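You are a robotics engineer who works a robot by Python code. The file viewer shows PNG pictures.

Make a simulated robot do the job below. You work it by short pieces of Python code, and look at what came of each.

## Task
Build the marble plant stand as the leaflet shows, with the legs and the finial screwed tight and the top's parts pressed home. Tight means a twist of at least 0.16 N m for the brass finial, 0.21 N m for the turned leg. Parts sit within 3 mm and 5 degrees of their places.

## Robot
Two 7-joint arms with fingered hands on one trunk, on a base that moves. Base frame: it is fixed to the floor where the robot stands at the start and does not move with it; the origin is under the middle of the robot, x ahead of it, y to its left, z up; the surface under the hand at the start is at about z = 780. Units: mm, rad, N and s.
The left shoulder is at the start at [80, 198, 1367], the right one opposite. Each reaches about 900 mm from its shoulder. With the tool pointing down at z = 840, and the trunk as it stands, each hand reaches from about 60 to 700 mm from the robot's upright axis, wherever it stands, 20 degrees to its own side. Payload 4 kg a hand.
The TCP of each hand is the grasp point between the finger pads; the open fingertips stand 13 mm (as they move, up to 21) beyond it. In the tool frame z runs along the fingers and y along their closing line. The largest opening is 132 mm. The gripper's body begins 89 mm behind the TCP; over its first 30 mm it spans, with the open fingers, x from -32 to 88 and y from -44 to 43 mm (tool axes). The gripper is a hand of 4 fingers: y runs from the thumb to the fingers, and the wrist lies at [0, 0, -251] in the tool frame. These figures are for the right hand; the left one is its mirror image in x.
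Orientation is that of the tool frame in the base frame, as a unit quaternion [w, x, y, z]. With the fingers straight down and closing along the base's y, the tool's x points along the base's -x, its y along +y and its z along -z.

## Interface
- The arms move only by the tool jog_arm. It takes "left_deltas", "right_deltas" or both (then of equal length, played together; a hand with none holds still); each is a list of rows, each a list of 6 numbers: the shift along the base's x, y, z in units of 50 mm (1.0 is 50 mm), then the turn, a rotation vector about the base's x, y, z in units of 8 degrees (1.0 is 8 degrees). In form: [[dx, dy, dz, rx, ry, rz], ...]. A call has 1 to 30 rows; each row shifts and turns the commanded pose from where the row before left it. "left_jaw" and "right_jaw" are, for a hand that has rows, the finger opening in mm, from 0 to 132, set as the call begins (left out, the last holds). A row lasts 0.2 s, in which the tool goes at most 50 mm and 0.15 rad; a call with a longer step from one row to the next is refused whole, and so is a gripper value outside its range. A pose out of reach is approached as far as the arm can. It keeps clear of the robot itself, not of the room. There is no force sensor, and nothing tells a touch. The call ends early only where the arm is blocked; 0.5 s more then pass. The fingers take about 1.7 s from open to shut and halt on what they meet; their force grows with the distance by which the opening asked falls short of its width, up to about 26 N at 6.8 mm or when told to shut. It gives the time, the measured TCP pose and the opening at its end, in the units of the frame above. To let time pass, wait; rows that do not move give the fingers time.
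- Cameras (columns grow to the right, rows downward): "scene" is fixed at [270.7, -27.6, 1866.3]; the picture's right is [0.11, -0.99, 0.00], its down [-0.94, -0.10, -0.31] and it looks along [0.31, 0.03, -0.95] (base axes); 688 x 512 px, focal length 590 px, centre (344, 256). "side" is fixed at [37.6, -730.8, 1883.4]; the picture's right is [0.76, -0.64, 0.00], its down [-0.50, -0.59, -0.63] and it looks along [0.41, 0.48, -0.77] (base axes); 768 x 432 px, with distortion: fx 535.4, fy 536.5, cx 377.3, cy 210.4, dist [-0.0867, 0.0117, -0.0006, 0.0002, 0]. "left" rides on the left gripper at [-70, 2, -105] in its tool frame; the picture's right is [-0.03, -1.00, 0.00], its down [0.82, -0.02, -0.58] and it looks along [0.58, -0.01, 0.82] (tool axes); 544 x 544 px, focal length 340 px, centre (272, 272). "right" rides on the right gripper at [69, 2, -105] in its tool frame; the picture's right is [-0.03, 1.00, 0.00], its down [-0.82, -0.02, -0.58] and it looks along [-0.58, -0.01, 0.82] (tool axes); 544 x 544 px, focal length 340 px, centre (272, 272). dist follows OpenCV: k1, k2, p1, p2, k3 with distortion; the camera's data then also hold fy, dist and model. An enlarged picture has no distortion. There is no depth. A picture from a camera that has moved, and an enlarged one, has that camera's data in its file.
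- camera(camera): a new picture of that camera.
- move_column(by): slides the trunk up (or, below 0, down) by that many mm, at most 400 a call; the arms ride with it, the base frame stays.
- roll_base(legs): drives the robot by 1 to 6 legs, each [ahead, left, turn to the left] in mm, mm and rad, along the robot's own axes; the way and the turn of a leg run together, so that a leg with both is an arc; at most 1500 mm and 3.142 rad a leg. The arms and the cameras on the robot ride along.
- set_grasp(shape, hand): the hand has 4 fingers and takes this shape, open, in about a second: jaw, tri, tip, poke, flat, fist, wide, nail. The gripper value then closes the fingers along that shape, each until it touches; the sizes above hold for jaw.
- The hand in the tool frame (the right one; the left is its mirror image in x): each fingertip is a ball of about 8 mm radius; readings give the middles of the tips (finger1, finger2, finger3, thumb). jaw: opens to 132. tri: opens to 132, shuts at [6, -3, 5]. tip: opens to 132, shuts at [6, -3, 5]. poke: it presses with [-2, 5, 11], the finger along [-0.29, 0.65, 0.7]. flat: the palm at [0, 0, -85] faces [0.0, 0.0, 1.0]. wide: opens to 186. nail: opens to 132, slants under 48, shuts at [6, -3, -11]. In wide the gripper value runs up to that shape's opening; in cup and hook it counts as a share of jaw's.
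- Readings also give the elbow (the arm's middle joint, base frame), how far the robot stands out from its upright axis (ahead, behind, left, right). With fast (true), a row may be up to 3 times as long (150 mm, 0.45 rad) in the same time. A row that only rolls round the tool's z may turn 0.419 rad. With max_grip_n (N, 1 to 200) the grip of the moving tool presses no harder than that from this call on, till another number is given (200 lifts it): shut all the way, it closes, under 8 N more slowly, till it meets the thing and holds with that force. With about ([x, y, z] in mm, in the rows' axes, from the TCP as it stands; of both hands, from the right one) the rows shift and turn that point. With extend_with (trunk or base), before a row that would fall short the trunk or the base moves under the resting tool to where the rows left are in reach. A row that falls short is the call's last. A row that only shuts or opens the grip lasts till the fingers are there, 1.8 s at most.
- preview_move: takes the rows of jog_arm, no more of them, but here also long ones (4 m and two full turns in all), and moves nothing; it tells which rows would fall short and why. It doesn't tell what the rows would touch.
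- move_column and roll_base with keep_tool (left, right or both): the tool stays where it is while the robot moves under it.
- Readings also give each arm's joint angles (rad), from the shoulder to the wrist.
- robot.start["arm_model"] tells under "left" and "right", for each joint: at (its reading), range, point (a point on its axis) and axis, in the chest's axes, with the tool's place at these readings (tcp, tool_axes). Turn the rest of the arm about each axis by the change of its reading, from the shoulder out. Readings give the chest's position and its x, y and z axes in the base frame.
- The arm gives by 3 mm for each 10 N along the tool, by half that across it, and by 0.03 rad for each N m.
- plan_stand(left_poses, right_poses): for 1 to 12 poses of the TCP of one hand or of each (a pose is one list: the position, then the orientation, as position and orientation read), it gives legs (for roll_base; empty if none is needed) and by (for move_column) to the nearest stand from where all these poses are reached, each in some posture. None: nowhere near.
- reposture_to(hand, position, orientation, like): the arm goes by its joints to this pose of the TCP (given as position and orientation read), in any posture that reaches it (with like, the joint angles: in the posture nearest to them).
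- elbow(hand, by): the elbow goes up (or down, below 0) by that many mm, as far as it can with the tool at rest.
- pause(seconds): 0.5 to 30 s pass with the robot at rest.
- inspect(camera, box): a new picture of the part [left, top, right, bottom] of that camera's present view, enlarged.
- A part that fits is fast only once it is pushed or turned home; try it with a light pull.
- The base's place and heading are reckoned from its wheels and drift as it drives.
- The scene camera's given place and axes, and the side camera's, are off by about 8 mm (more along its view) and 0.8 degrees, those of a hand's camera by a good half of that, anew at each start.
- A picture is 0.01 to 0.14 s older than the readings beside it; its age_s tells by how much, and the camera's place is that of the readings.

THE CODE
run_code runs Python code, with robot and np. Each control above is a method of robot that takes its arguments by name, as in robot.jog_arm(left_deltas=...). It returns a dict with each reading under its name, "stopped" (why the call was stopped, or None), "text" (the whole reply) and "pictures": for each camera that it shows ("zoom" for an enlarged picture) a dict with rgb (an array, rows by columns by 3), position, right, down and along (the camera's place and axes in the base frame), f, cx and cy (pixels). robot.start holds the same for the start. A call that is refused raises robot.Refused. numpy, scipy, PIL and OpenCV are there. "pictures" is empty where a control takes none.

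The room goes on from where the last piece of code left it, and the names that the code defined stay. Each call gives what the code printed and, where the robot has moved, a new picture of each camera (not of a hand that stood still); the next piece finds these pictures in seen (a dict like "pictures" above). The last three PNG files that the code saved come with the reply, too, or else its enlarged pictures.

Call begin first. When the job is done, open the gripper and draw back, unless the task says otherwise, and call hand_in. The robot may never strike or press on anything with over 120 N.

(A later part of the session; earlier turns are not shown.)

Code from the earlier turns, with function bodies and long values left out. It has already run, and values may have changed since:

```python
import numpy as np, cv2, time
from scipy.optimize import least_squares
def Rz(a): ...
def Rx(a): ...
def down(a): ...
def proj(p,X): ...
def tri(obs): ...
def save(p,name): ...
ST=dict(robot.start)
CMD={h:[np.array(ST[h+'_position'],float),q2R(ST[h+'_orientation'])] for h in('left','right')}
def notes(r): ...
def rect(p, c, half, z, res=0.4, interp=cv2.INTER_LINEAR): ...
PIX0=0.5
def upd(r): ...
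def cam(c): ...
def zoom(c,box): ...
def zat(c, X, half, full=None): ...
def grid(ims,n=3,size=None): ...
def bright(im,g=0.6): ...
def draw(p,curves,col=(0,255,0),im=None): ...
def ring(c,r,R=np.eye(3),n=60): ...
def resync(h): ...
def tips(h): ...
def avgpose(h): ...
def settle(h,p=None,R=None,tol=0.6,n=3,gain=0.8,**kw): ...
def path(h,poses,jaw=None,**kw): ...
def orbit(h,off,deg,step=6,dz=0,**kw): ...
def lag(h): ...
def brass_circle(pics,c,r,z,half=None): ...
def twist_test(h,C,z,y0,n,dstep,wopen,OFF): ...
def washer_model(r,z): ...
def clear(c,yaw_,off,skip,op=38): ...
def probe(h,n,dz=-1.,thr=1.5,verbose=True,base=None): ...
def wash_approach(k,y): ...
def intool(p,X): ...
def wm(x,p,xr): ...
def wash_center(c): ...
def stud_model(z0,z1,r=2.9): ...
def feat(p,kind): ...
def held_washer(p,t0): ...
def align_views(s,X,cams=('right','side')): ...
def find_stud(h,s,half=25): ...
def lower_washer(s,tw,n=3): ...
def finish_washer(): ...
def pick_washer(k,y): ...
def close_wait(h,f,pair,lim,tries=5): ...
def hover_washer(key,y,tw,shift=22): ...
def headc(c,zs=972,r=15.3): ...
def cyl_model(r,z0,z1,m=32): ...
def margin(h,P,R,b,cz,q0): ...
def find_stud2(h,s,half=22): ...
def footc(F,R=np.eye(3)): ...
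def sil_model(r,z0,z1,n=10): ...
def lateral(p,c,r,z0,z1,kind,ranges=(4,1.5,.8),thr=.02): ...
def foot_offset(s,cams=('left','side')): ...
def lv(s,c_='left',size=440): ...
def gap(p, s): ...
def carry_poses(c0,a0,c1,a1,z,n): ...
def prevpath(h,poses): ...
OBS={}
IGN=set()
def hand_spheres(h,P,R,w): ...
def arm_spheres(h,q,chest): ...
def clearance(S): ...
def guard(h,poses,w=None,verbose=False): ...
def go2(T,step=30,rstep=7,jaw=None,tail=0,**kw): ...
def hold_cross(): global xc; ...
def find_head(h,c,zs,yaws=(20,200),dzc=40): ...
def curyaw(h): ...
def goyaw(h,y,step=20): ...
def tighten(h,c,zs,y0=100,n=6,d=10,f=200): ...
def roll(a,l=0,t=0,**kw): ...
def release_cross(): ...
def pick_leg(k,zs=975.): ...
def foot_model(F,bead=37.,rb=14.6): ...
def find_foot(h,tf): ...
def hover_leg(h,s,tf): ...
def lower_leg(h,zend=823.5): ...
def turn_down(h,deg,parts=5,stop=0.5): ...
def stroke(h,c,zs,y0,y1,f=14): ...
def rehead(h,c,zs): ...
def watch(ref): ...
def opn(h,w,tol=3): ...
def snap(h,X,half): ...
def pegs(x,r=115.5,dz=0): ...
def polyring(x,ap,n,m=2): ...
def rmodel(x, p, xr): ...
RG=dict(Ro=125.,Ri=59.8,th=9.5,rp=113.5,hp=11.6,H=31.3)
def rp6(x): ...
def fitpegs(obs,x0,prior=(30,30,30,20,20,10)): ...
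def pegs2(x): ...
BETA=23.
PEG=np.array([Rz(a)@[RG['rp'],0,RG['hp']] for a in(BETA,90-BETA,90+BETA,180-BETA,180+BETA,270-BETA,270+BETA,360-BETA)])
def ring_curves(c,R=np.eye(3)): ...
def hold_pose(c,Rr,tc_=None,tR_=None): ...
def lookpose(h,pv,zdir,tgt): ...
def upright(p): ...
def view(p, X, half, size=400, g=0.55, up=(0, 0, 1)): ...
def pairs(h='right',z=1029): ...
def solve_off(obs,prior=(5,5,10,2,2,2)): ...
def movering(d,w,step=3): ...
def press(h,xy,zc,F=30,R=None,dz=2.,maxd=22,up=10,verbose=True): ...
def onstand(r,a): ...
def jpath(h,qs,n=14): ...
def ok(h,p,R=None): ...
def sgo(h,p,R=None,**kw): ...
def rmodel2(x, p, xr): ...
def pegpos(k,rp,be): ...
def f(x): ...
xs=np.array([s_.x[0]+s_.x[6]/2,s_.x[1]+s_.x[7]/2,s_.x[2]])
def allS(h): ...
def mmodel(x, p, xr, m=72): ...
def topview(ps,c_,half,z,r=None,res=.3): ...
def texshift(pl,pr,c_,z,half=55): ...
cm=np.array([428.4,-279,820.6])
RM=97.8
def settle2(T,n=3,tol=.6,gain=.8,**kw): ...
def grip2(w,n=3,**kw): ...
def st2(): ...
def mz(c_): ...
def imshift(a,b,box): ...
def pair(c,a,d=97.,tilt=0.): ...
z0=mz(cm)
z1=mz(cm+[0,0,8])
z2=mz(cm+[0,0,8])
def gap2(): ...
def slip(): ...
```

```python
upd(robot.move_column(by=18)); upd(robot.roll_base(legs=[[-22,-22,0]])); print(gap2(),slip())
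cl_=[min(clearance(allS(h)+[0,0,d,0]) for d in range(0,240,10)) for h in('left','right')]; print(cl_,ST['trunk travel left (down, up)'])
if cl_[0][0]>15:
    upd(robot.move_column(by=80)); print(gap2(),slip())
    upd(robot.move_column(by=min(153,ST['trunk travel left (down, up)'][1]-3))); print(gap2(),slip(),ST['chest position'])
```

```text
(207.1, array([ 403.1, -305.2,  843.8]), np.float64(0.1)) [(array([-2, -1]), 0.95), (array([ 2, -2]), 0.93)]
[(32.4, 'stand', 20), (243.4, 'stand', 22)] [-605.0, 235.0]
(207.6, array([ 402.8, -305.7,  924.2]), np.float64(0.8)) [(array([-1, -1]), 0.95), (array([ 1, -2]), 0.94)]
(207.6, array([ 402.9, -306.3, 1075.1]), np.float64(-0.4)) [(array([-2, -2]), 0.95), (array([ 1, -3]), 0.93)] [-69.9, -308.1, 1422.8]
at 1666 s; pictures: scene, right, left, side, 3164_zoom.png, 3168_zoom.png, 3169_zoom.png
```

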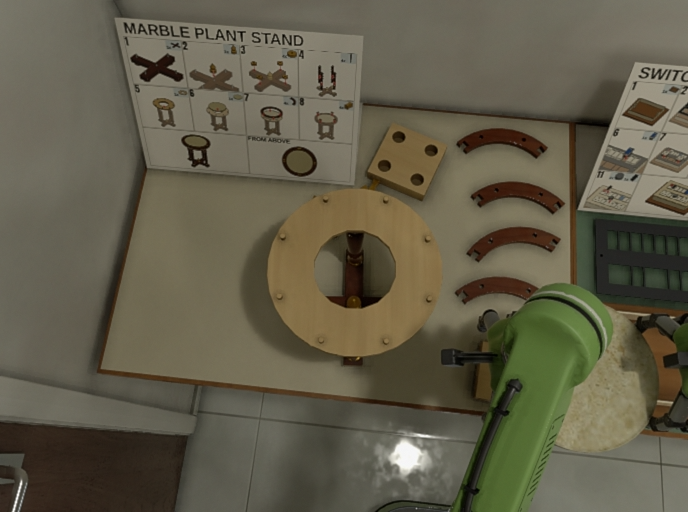

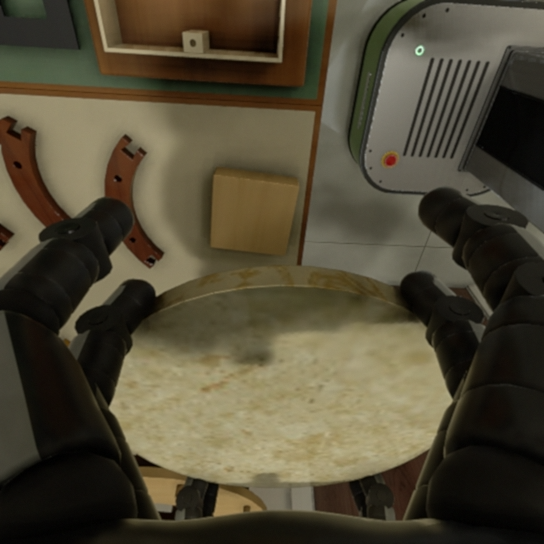

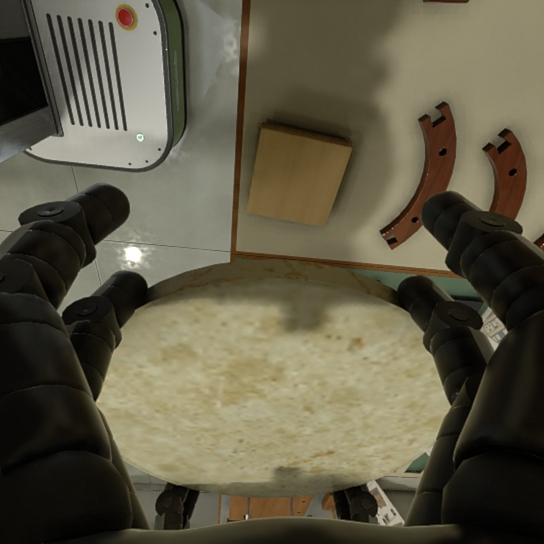

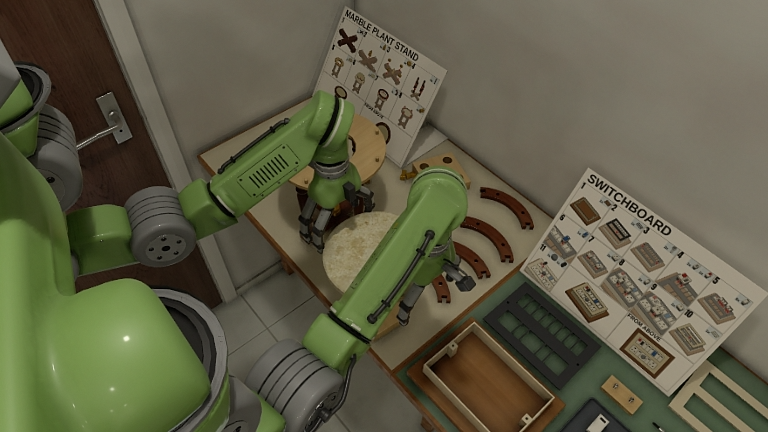

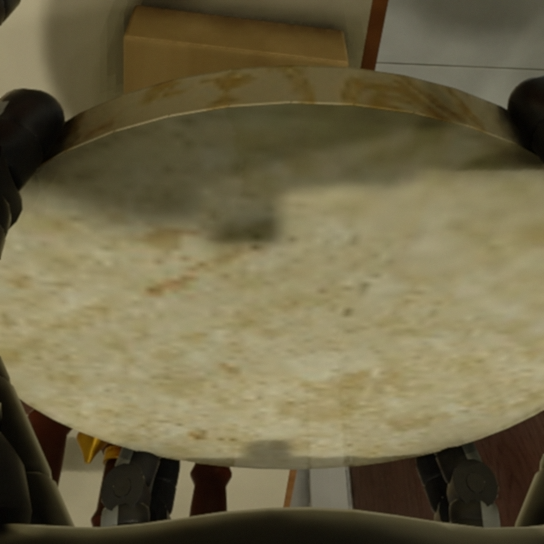

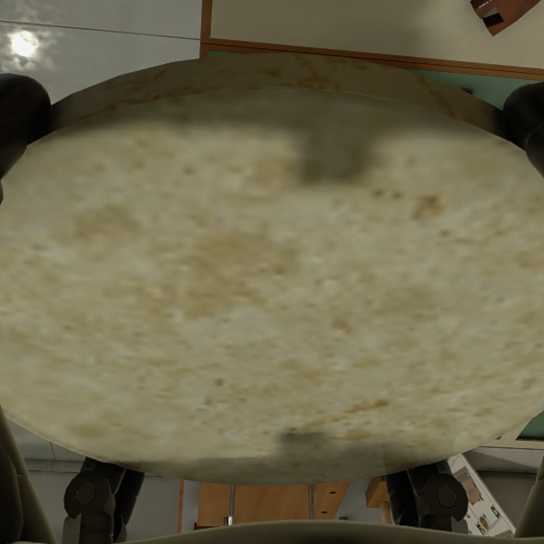

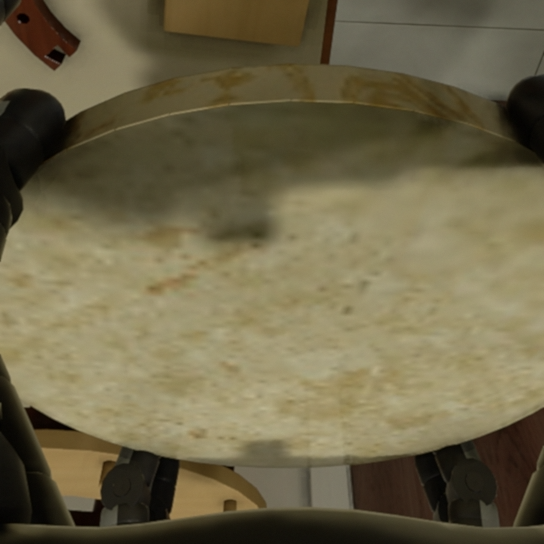

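```python
def both(d,n=None,dd=0.):
    d=np.array(d,float); n=n or max(1,int(np.ceil(max(np.linalg.norm(d),abs(dd))/1.5))); e=Rz(xs[2])@[0,1,0]
    r=upd(robot.jog_arm(left_deltas=[[float(a) for a in np.r_[(d+dd*e)/n/50,0,0,0]]]*n,right_deltas=[[float(a) for a in np.r_[(d-dd*e)/n/50,0,0,0]]]*n)); nt=notes(r)
    if nt: print(nt)
both([0,0,5]); print(gap2(),slip())
r=upd(robot.roll_base(legs=[[120,0,0]])); print(gap2(),slip(),notes(r))
r=upd(robot.roll_base(legs=[[0,300,0]])); g=gap2(); print(g,slip(),notes(r),ST['robot x, y, heading'])
pl=cam('left'); pr=cam('right'); c6=np.array([*xs[:2],1042.8]); R6=Rz(xs[2])
save(grid([draw(p_,ring_curves(c6,R6),im=bright(p_)) for p_ in(pl,pr)],2),'a.png')
```

```text
(207.7, array([ 402.9, -306.3, 1080.8]), np.float64(0.1)) [(array([-2, -2]), 0.95), (array([ 1, -3]), 0.94)]
(207.5, array([ 523.6, -302.4, 1081.2]), np.float64(0.3)) [(array([-1, -3]), 0.93), (array([-1, -4]), 0.87)] []
(207.3, array([ 517.7,    0.8, 1081.3]), np.float64(-0.5)) [(array([-2, -3]), 0.92), (array([ 1, -4]), 0.68)] [] [37.7, -3.8, 0.023]
at 1684 s; pictures: scene, right, left, side, a.png
```

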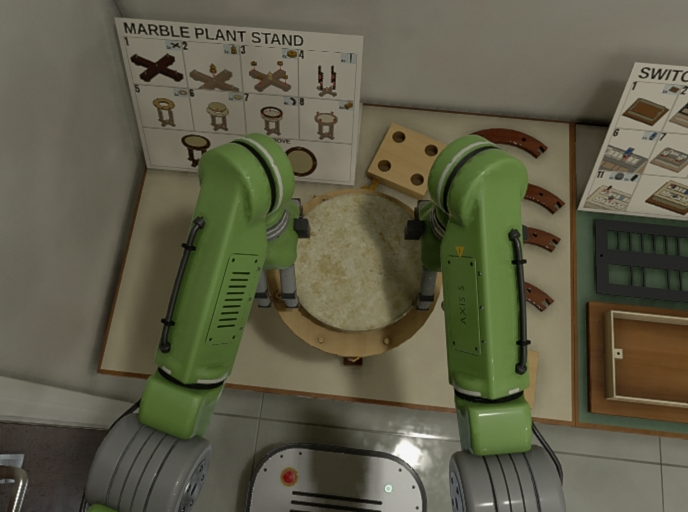

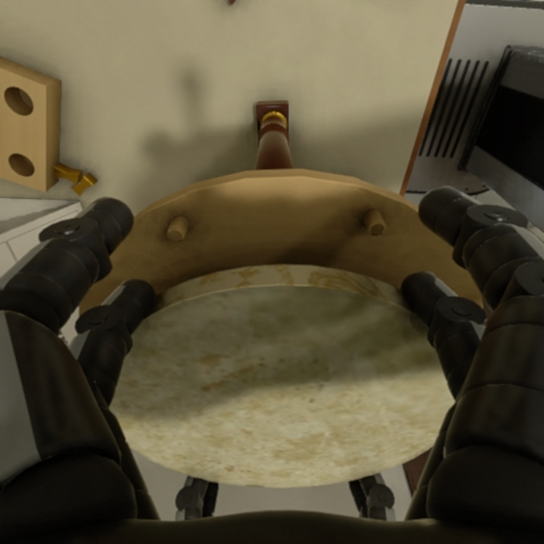

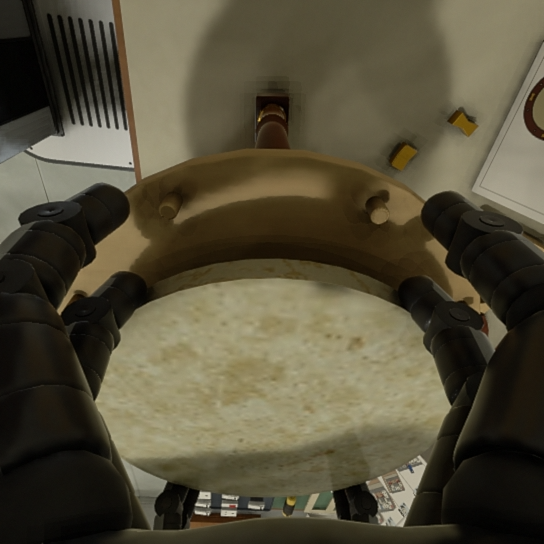

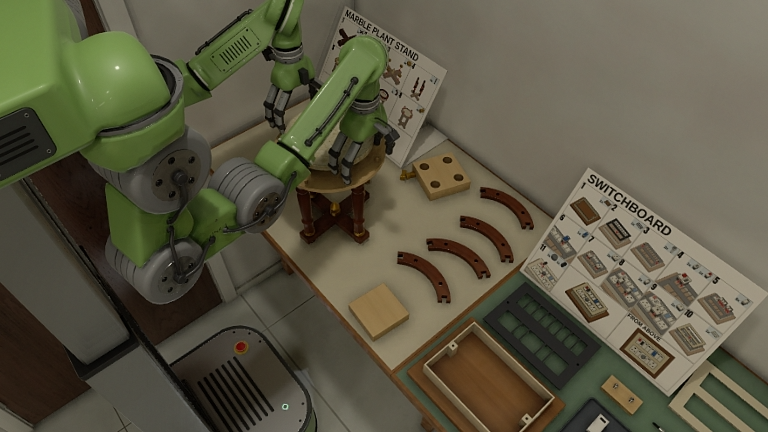

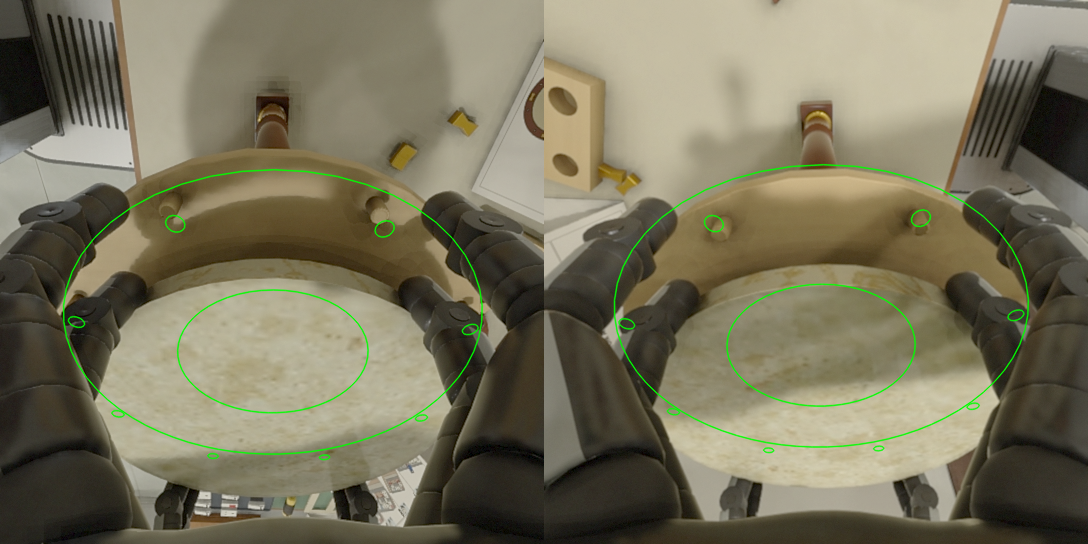

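```python
def pegviews(c6,a,spec,half=12):
    PV=[]; R6=Rz(a)
    for h,ks in spec:
        full=cam(h)
        for k in ks:
            X=c6+R6@PEG[k]; v=view(zat(h,X,half*1.6,full),X+[0,0,-3],half,size=300); PV.append((h,k,v,X))
    return PV
RG['rp']=113.25; RG['hp']=11.5
PEG=np.array([pegpos(k,RG['rp'],BETA)+[0,0,RG['hp']] for k in range(8)])
PV=pegviews(np.array([517.5,5,1042.8]),xs[2],(('left',(1,2)),('right',(5,6))))
save(grid([draw(v,[ring(X,2.8)]) for h,k,v,X in PV],4),'a.png')
g=gap2(); cmh=g[1]+[0,0,3.5]; zz=mz(cmh); print(zz[:2]); cmh[2]=zz[0]
pl=zoom('left',[70,140,470,540]); pr=zoom('right',[70,140,470,540])
save(grid(topview((pl,pr),cmh,110,cmh[2],RM),2),'b.png'); print(cmh)
```

```text
(np.float64(1084.8), 0.93)
[ 517.7    0.8 1084.8]
at 1684 s; pictures: a.png, b.png
```

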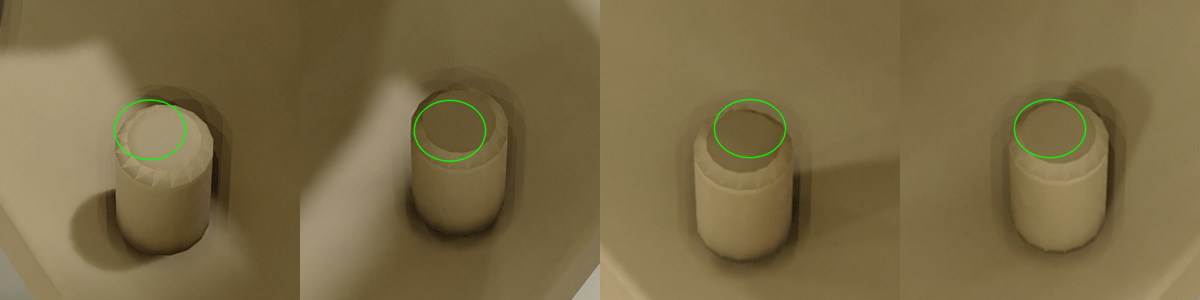

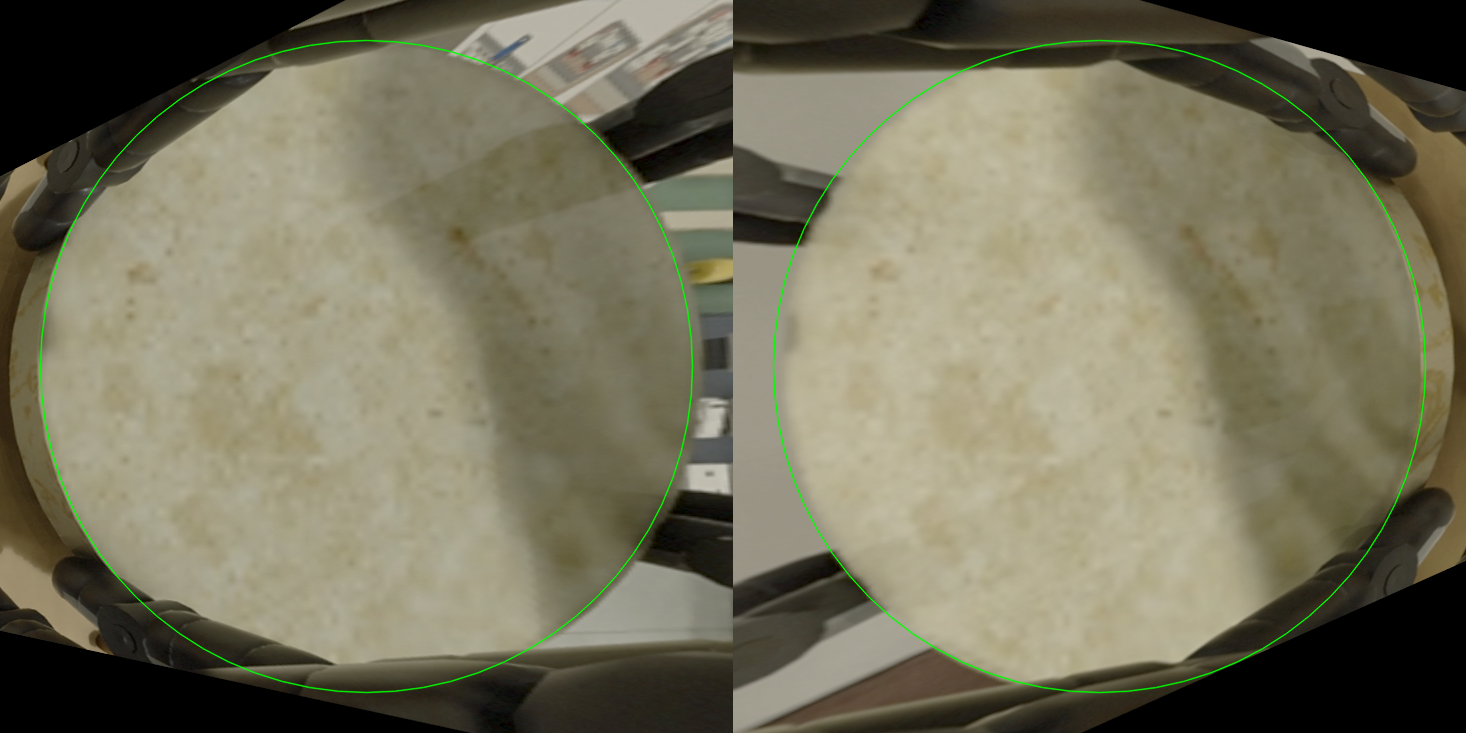

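```python
def fit_ring_pk(PV,pk,x0,zprior=1.):
    def f(x):
        r=[(proj(v,np.r_[x[:2],x[3]]+Rz(x[2])@PEG[k])[0]-u)/12.5 for (h,k,v,X),u in zip(PV,pk)]
        return np.r_[np.concatenate(r),(x[3]-x0[3])/zprior*.3]
    s=least_squares(f,x0); print(s.x,s.fun); return s.x
xs4=fit_ring_pk(PV,[(162,131),(159,122),(145,140),(157,131)],[517.5,5,5.9,1042.8])
xs=xs4[:3].copy(); d=xs[:2]-[517.1,1.5]; print(d)
both([*d,0]); both([0,0,-16]); g=gap2(); print(g,slip())
pl=cam('left'); pr=cam('right'); c6=np.r_[xs[:2],1042.8]; R6=Rz(xs[2])
save(grid([draw(p_,ring_curves(c6,R6)[2:]+[ring(np.r_[xs[:2],g[1][2]+3.5],RM)],im=bright(p_)) for p_ in(pl,pr)],2),'a.png')
```

```text
[ 517.21    4.37    6.22 1042.59] [ 0.01  0.23 -0.36 -0.24  0.18 -0.11 -0.19  0.08 -0.06]
[0.11 2.87]
(207.8, array([ 517.9,    3.5, 1065.2]), np.float64(-0.5)) [(array([-1, -4]), 0.92), (array([ 1, -6]), 0.69)]
at 1688 s; pictures: scene, right, left, side, a.png
```

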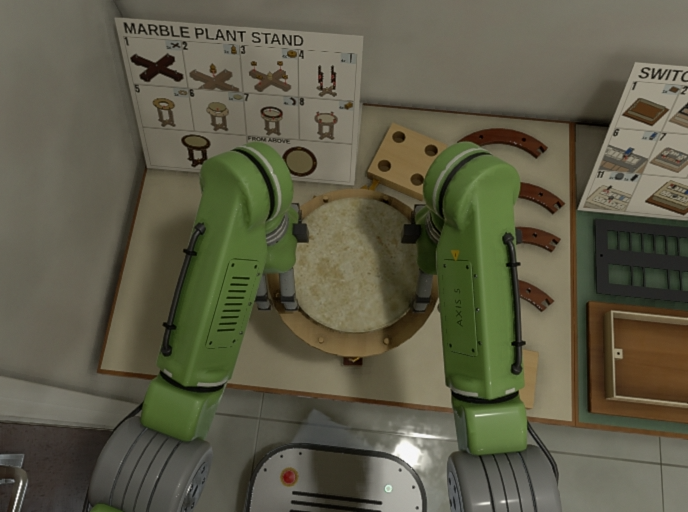

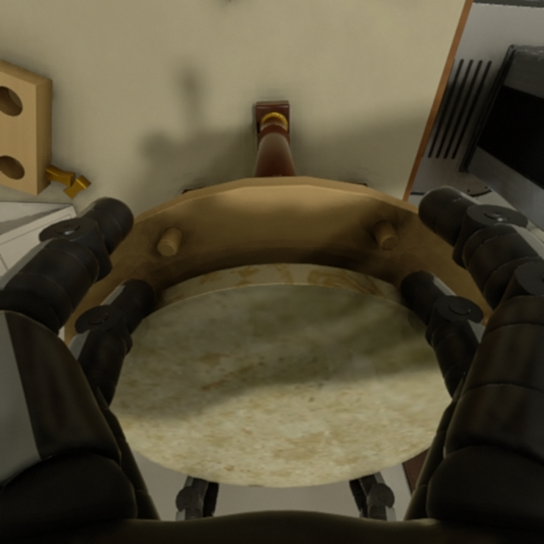

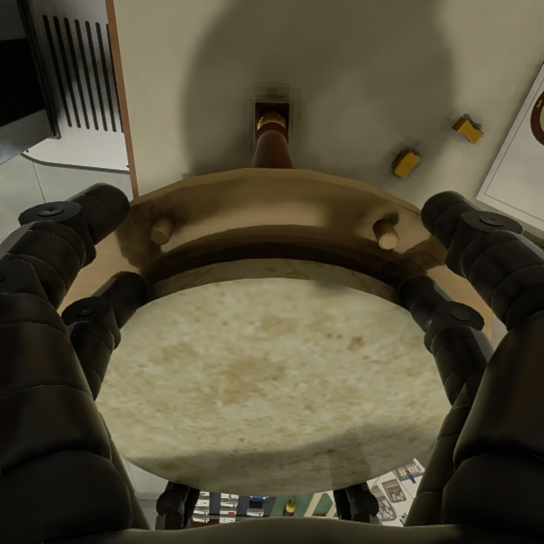

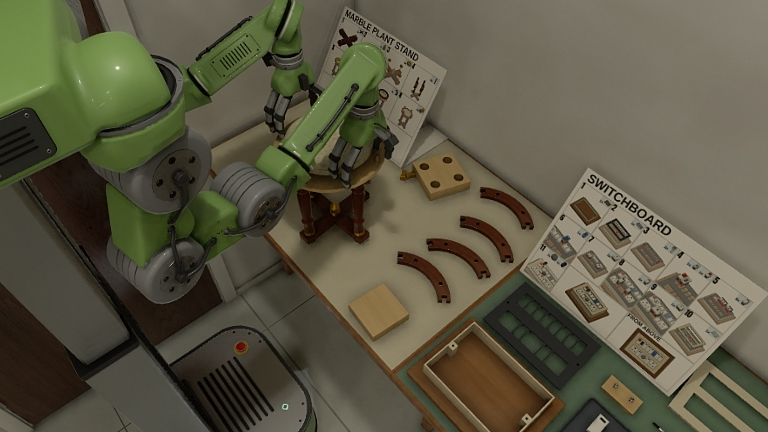

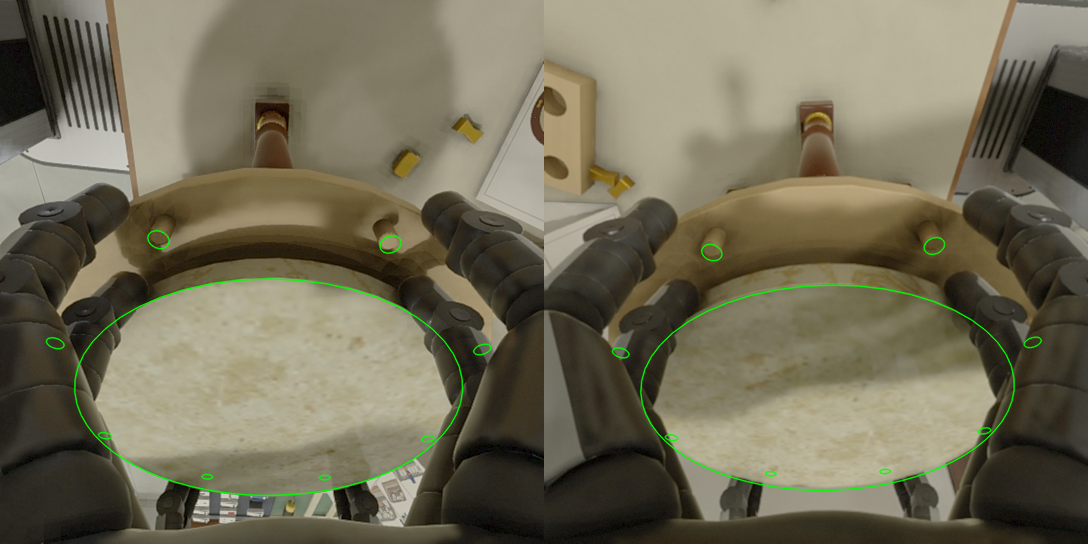

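```python
both([0,0,-6]); zp=gap2()[1][2]; print(zp); cnt=0
for i in range(8):
    both([0,0,-1.2]); g=gap2(); print(g); 
    zc=zp-1.2*(i+1)
    if g[1][2]-zc>1.6: break
print(slip(),mz(g[1]+[0,0,2])[:2])
for i in range(7):
    both([0,0,0],n=2,dd=0.8); g=gap2(); print(g,[s[0] for s in slip()])
print(mz(np.r_[xs[:2],1055.5])[:2],tips('left')[:,1],tips('right')[:,1])
save(grid([bright(cam('left')),bright(cam('right'))],2),'a.png')
```

```text
1058.2
(207.5, array([ 518.5,    3.2, 1057.8]), np.float64(0.4))
(207.5, array([ 517.9,    2.7, 1056.1]), np.float64(0.5))
(207.2, array([ 517.9,    2.7, 1055.7]), np.float64(0.5))
(207.1, array([ 517.4,    2.8, 1055.3]), np.float64(1.0))
[(array([-2, -5]), 0.92), (array([ 1, -4]), 0.68)] (np.float64(1058.5068965517241), 0.92)
(207.3, array([ 517.3,    3.4, 1056.5]), np.float64(0.8)) [array([-2, -6]), array([-1, -6])]
(208.1, array([ 517.6,    3.5, 1056.6]), np.float64(0.8)) [array([-1, -6]), array([ 1, -7])]
(207.7, array([ 518. ,    3.4, 1056.5]), np.float64(0.5)) [array([-4, -7]), array([ 1, -7])]
(208.2, array([ 517.8,    3.6, 1056.4]), np.float64(0.5)) [array([ -3, -14]), array([  2, -19])]
(209.3, array([ 517.1,    3.6, 1056. ]), np.float64(0.4)) [array([ -2, -14]), array([  0, -18])]
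(211.1, array([ 517.6,    4.1, 1057. ]), np.float64(1.1)) [array([ -4, -14]), array([  0, -18])]
(211.9, array([ 517.9,    4.4, 1057.4]), np.float64(0.3)) [array([ -4, -16]), array([  2, -20])]
(np.float64(1055.4137931034484), 0.98) [ 59.5  58.9 -58.6 -60. ] [ 60.5  59.5 -58.8 -60. ]
at 1697 s; pictures: scene, right, left, side, a.png
```

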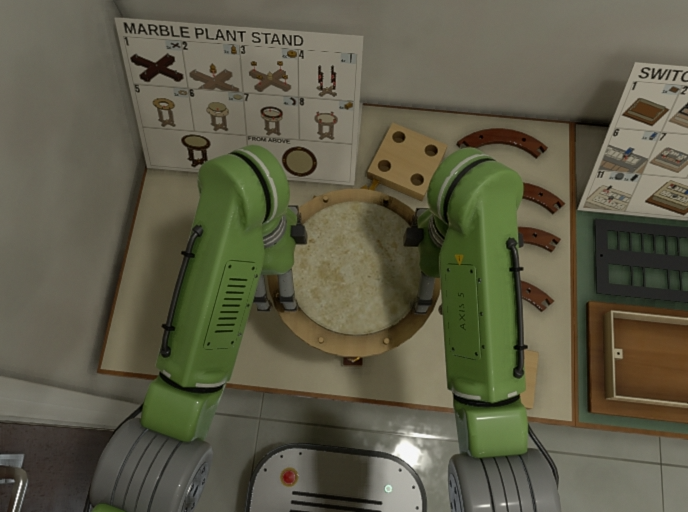

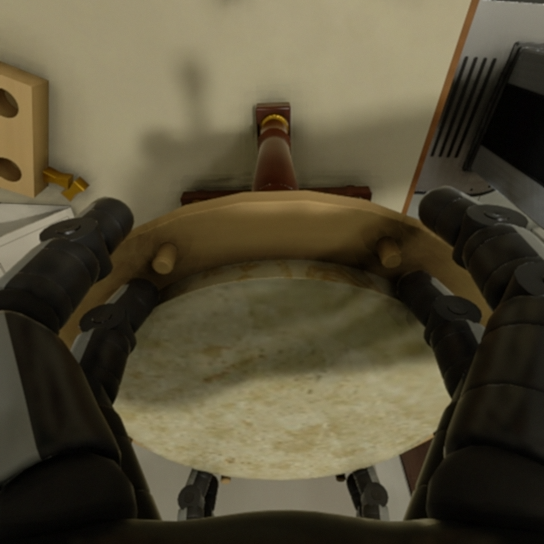

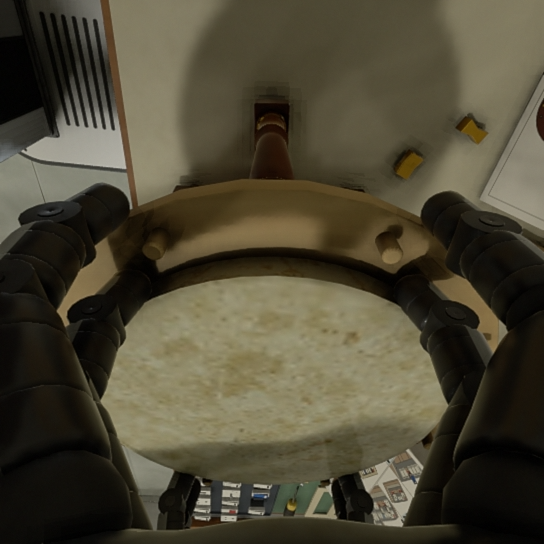

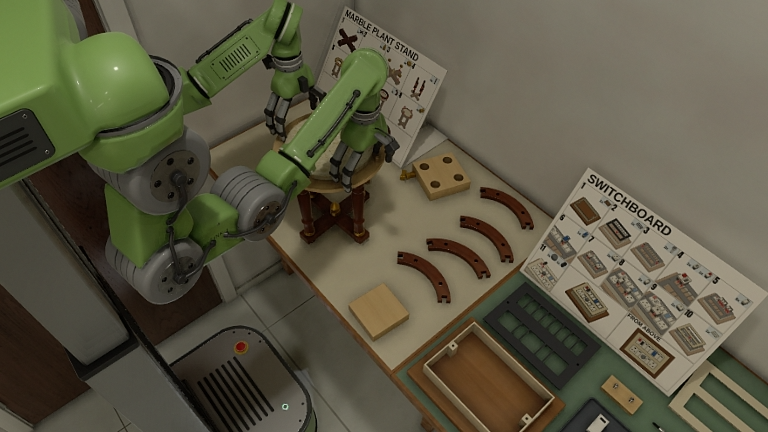

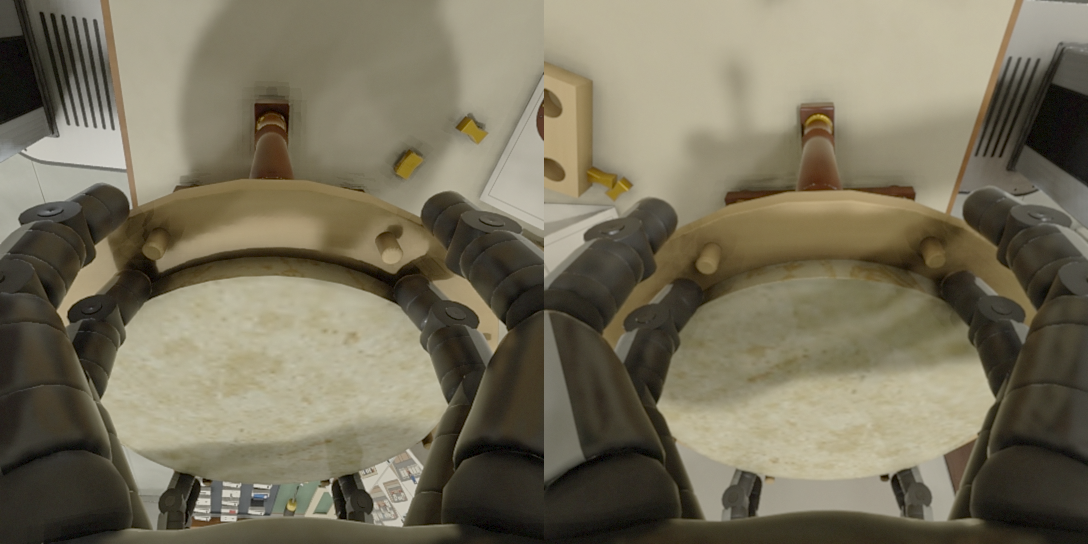

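```python
both([0,0,3]); grip2(132); print(tips('left')[:,1],tips('right')[:,1])
for h in CMD: resync(h)
IGN.update(OBS); go2(pair([*xs[:2],1095],xs[2],101),step=8); IGN.clear()
ZP=1042.7; ZM=1055.3
def radial(p,c,a,ang,r0=108,half=(20,20),z=ZM,res=.1):
    # rectified patch: up = radially outward
    Rr_=Rz(a+ang); nx,ny=int(2*half[0]/res),int(2*half[1]/res)
    rr=r0+half[0]-(np.arange(nx)+.5)*res; tt=half[1]-(np.arange(ny)+.5)*res; Rg_,Tg=np.meshgrid(rr,tt,indexing='ij')
    W=np.c_[Rg_.ravel(),Tg.ravel(),0*Tg.ravel()]@Rr_.T+[c[0],c[1],z]; uv=(proj(p,W)-PIX0).astype(np.float32).reshape(nx,ny,2)
    return cv2.remap(p['rgb'],uv[...,0],uv[...,1],cv2.INTER_CUBIC)
PANG=[BETA,90-BETA,90+BETA,180-BETA,180+BETA,270-BETA,270+BETA,360-BETA]
def peggaps(spec):
    ims=[]
    for h,ks in spec:
        full=cam(h)
        for k in ks:
            X=np.r_[xs[:2],ZM]+Rz(xs[2]+PANG[k])@[106,0,0]; im=bright(radial(zat(h,X,24,full),xs,xs[2],PANG[k],106,(15,15),z=ZM-.5))
            cv2.line(im,(0,int((121-RM)*10)),(40,int((121-RM)*10)),(0,255,0),1); cv2.line(im,(260,int((121-RM)*10)),(300,int((121-RM)*10)),(0,255,0),1); cv2.circle(im,(150,int((121-RG['rp'])*10)),28,(0,255,0),1); cv2.putText(im,h[0]+str(k),(5,20),0,.6,(255,0,0),2); ims.append(im)
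    return ims
save(grid(peggaps((('left',(1,2,0,3)),('right',(5,6,4,7)))),4),'a.png')
```

```text
[ 74.3  73.9 -73.5 -73.4] [ 74.4  73.1 -73.4 -74.1]
at 1701 s; pictures: scene, right, left, side, a.png
```

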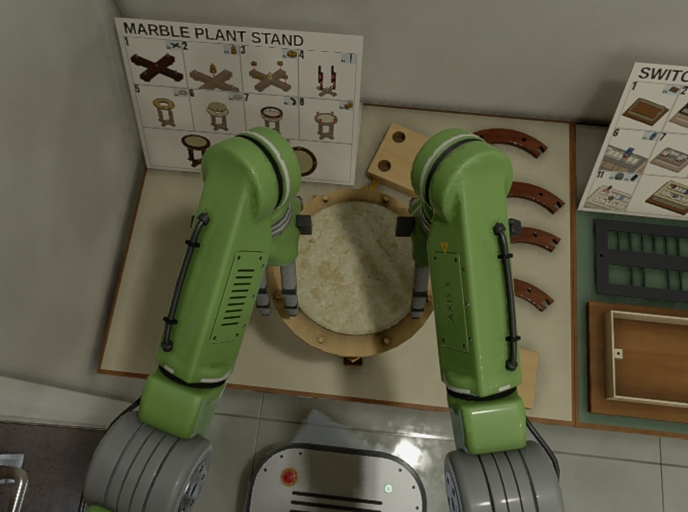

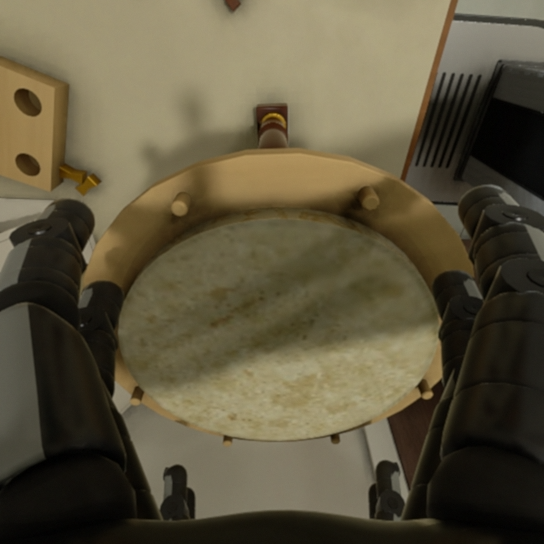

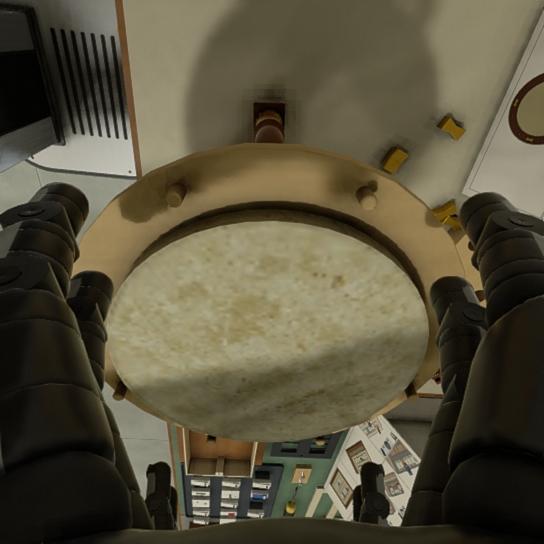

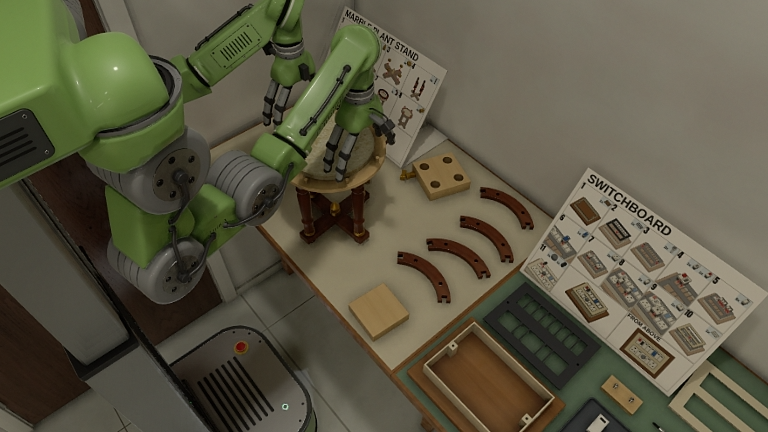

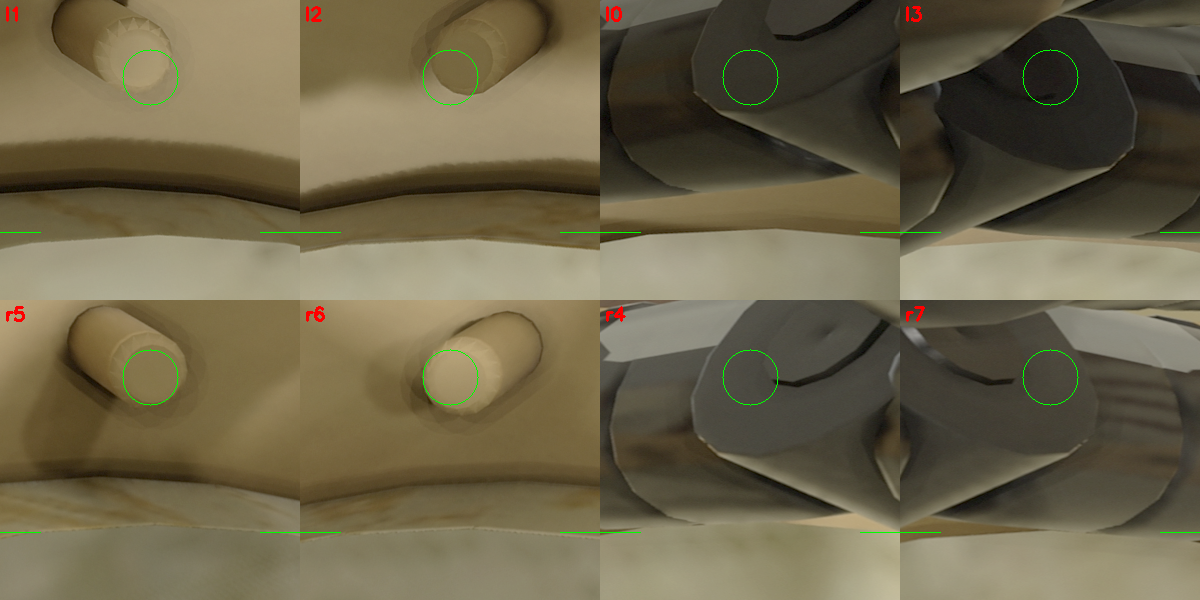

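```python
OBS['stand']=(xs[0],xs[1],126,1010,1056); OBS['legs']=(xs[0],xs[1],105,780,1010); OBS['riser']=(428,-279,72,780,809)
sgo('left',[500,200,1095],down(96)); goyaw('left',180)
sgo('right',[540,-260,1090],down(96)); goyaw('right',0); sgo('right',[590,-300,960],down(0))
sgo('right',[590,-300,880],down(0)); settle('right',n=1)
a1=zat('right',[595,-295,792],110)
sgo('right',[570,-300,880],down(0)); goyaw('right',180); sgo('right',[600,-300,880],None); settle('right',n=1)
a2=zat('right',[595,-295,792],110)
save(grid([bright(a1),bright(a2)],2),'a.png')
```

```text
at 1716 s; pictures: scene, right, left, side, a.png
```

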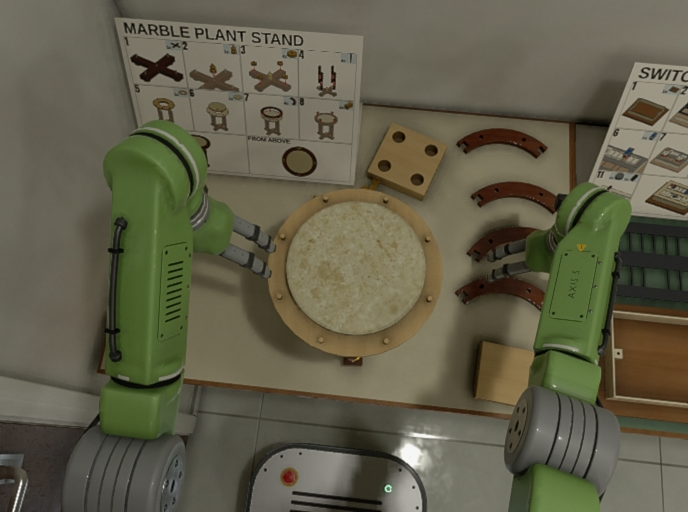

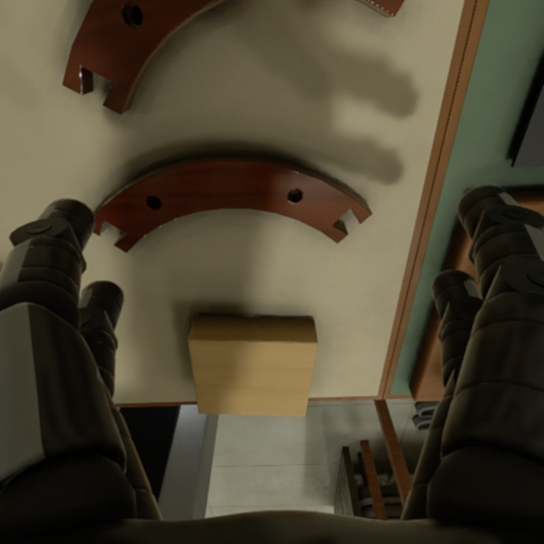

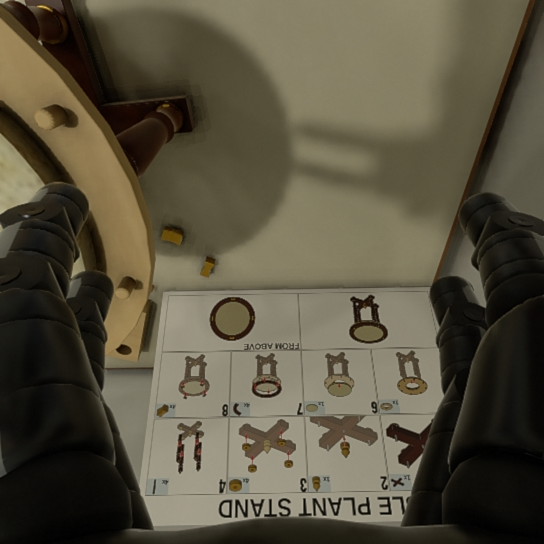

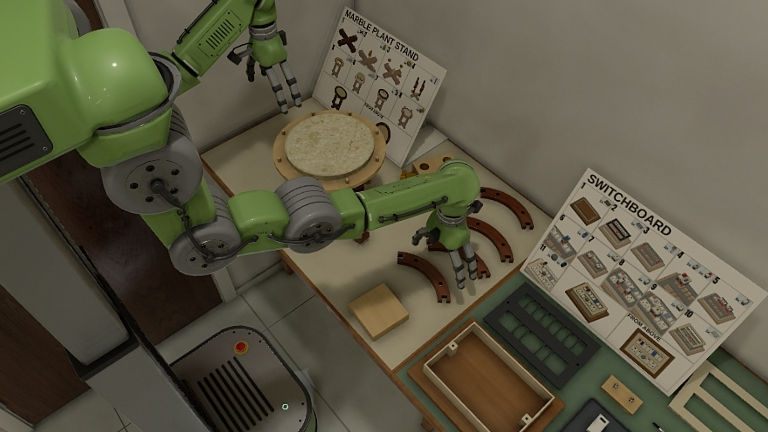

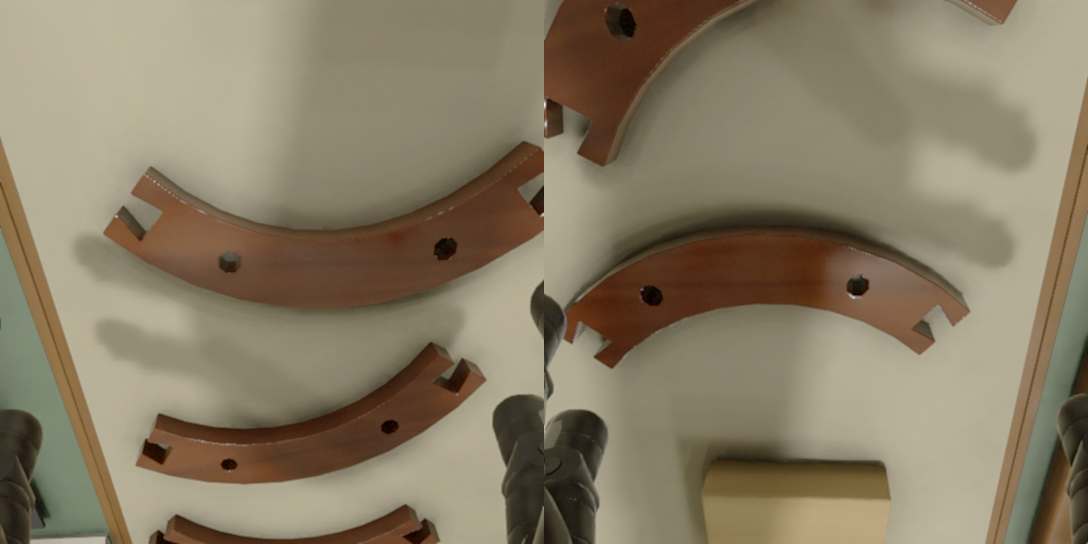

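```python
HA,e1=tri([(a1,230,262),(a2,314,286)]); HB,e2=tri([(a1,445,249),(a2,107,296)]); print(HA,e1,HB,e2,np.linalg.norm(HA-HB))
print(tri([(a1,104,233),(a2,426,311)]))
zt=(HA[2]+HB[2])/2; mid=(HA+HB)/2
ims=[bright(rect(p_,mid[:2]+[-10,0],(40,100),zt,res=.15)[0]) for p_ in(a1,a2)]
save(grid(ims,1),'a.png')
```

```text
[ 590.07 -311.76  796.14] [0.25, 0.25] [ 588.11 -227.8   796.16] [0.08, 0.08] 83.98119238041544
(array([ 577.25, -358.88,  795.11]), [0.2, 0.2])
at 1716 s; pictures: a.png
```

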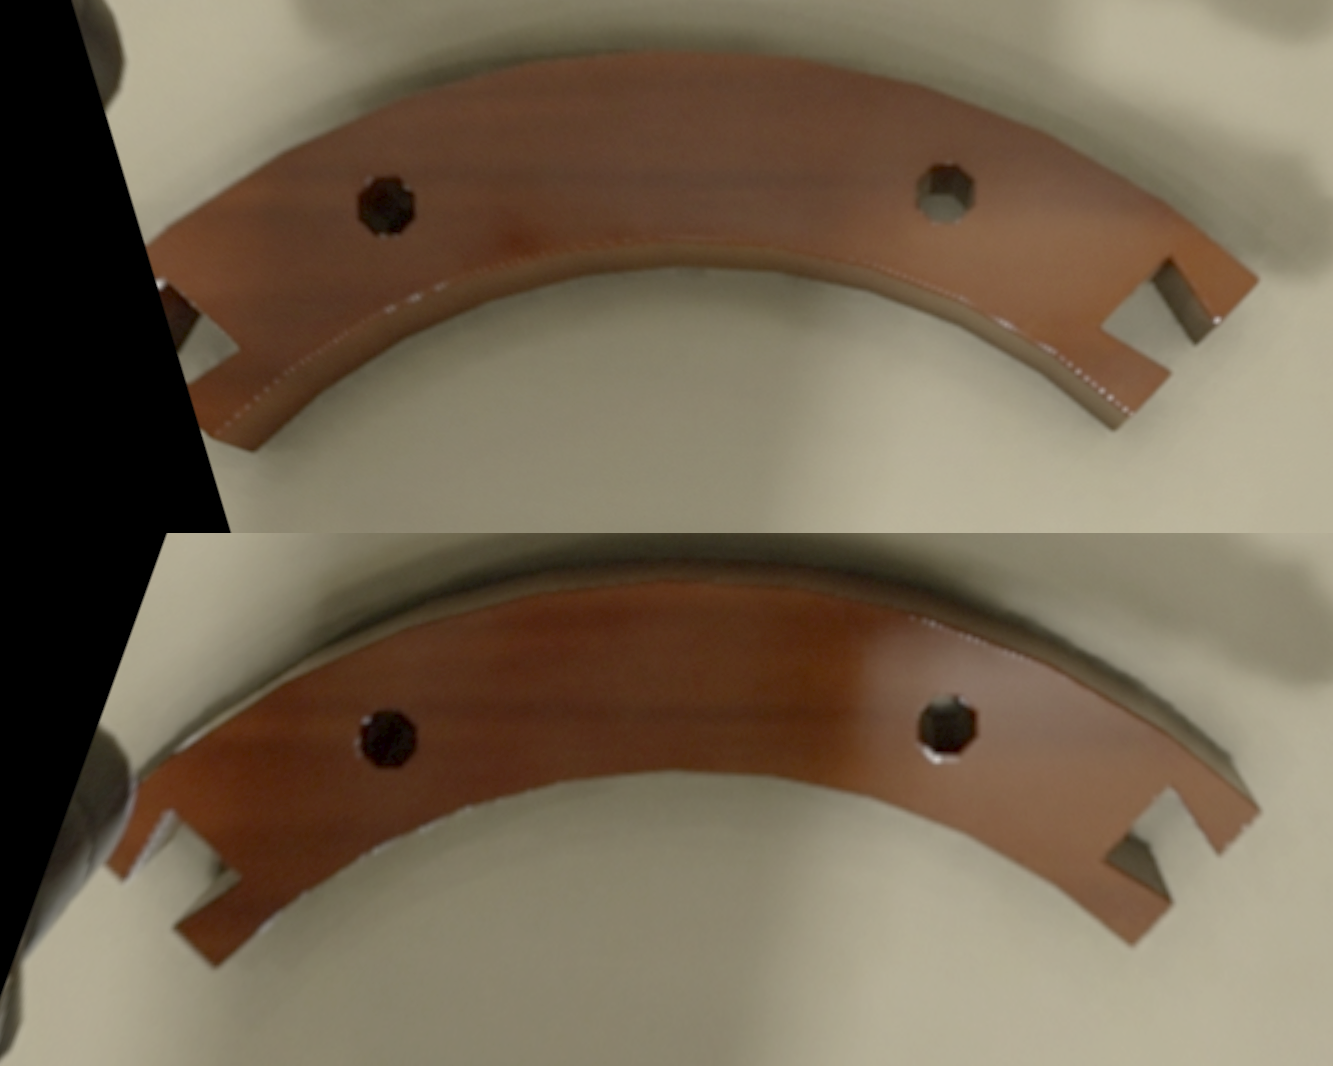

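```python
ARC1=(HA.copy(),HB.copy())
goyaw('right',90); sgo('right',[560,-290,1000],down(96)); sgo('right',[530,-250,1090],down(96))
goyaw('left',96)
T=pair([*xs[:2],1090],xs[2],102)
sgo('left',*T['left']); sgo('right',*T['right'])
e=Rz(xs[2])@[0,1,0]; cq=np.r_[xs[:2],0]-1.5*e
IGN.update(OBS); print(settle2(pair(cq+[0,0,1072],xs[2],102),step=8,n=2)); print(settle2(pair(cq+[0,0,1058],xs[2],102),step=4,n=2)); IGN.clear()
save(grid(peggaps((('left',(1,2)),('right',(5,6)))),4),'a.png')
```

```text
{'left': array([-0.16, -0.86,  0.24]), 'right': array([ 0.09,  0.56, -0.34])}
{'left': array([-0.92,  0.56,  0.17]), 'right': array([-0.03, -0.07, -0.24])}
at 1732 s; pictures: scene, right, left, side, a.png
```

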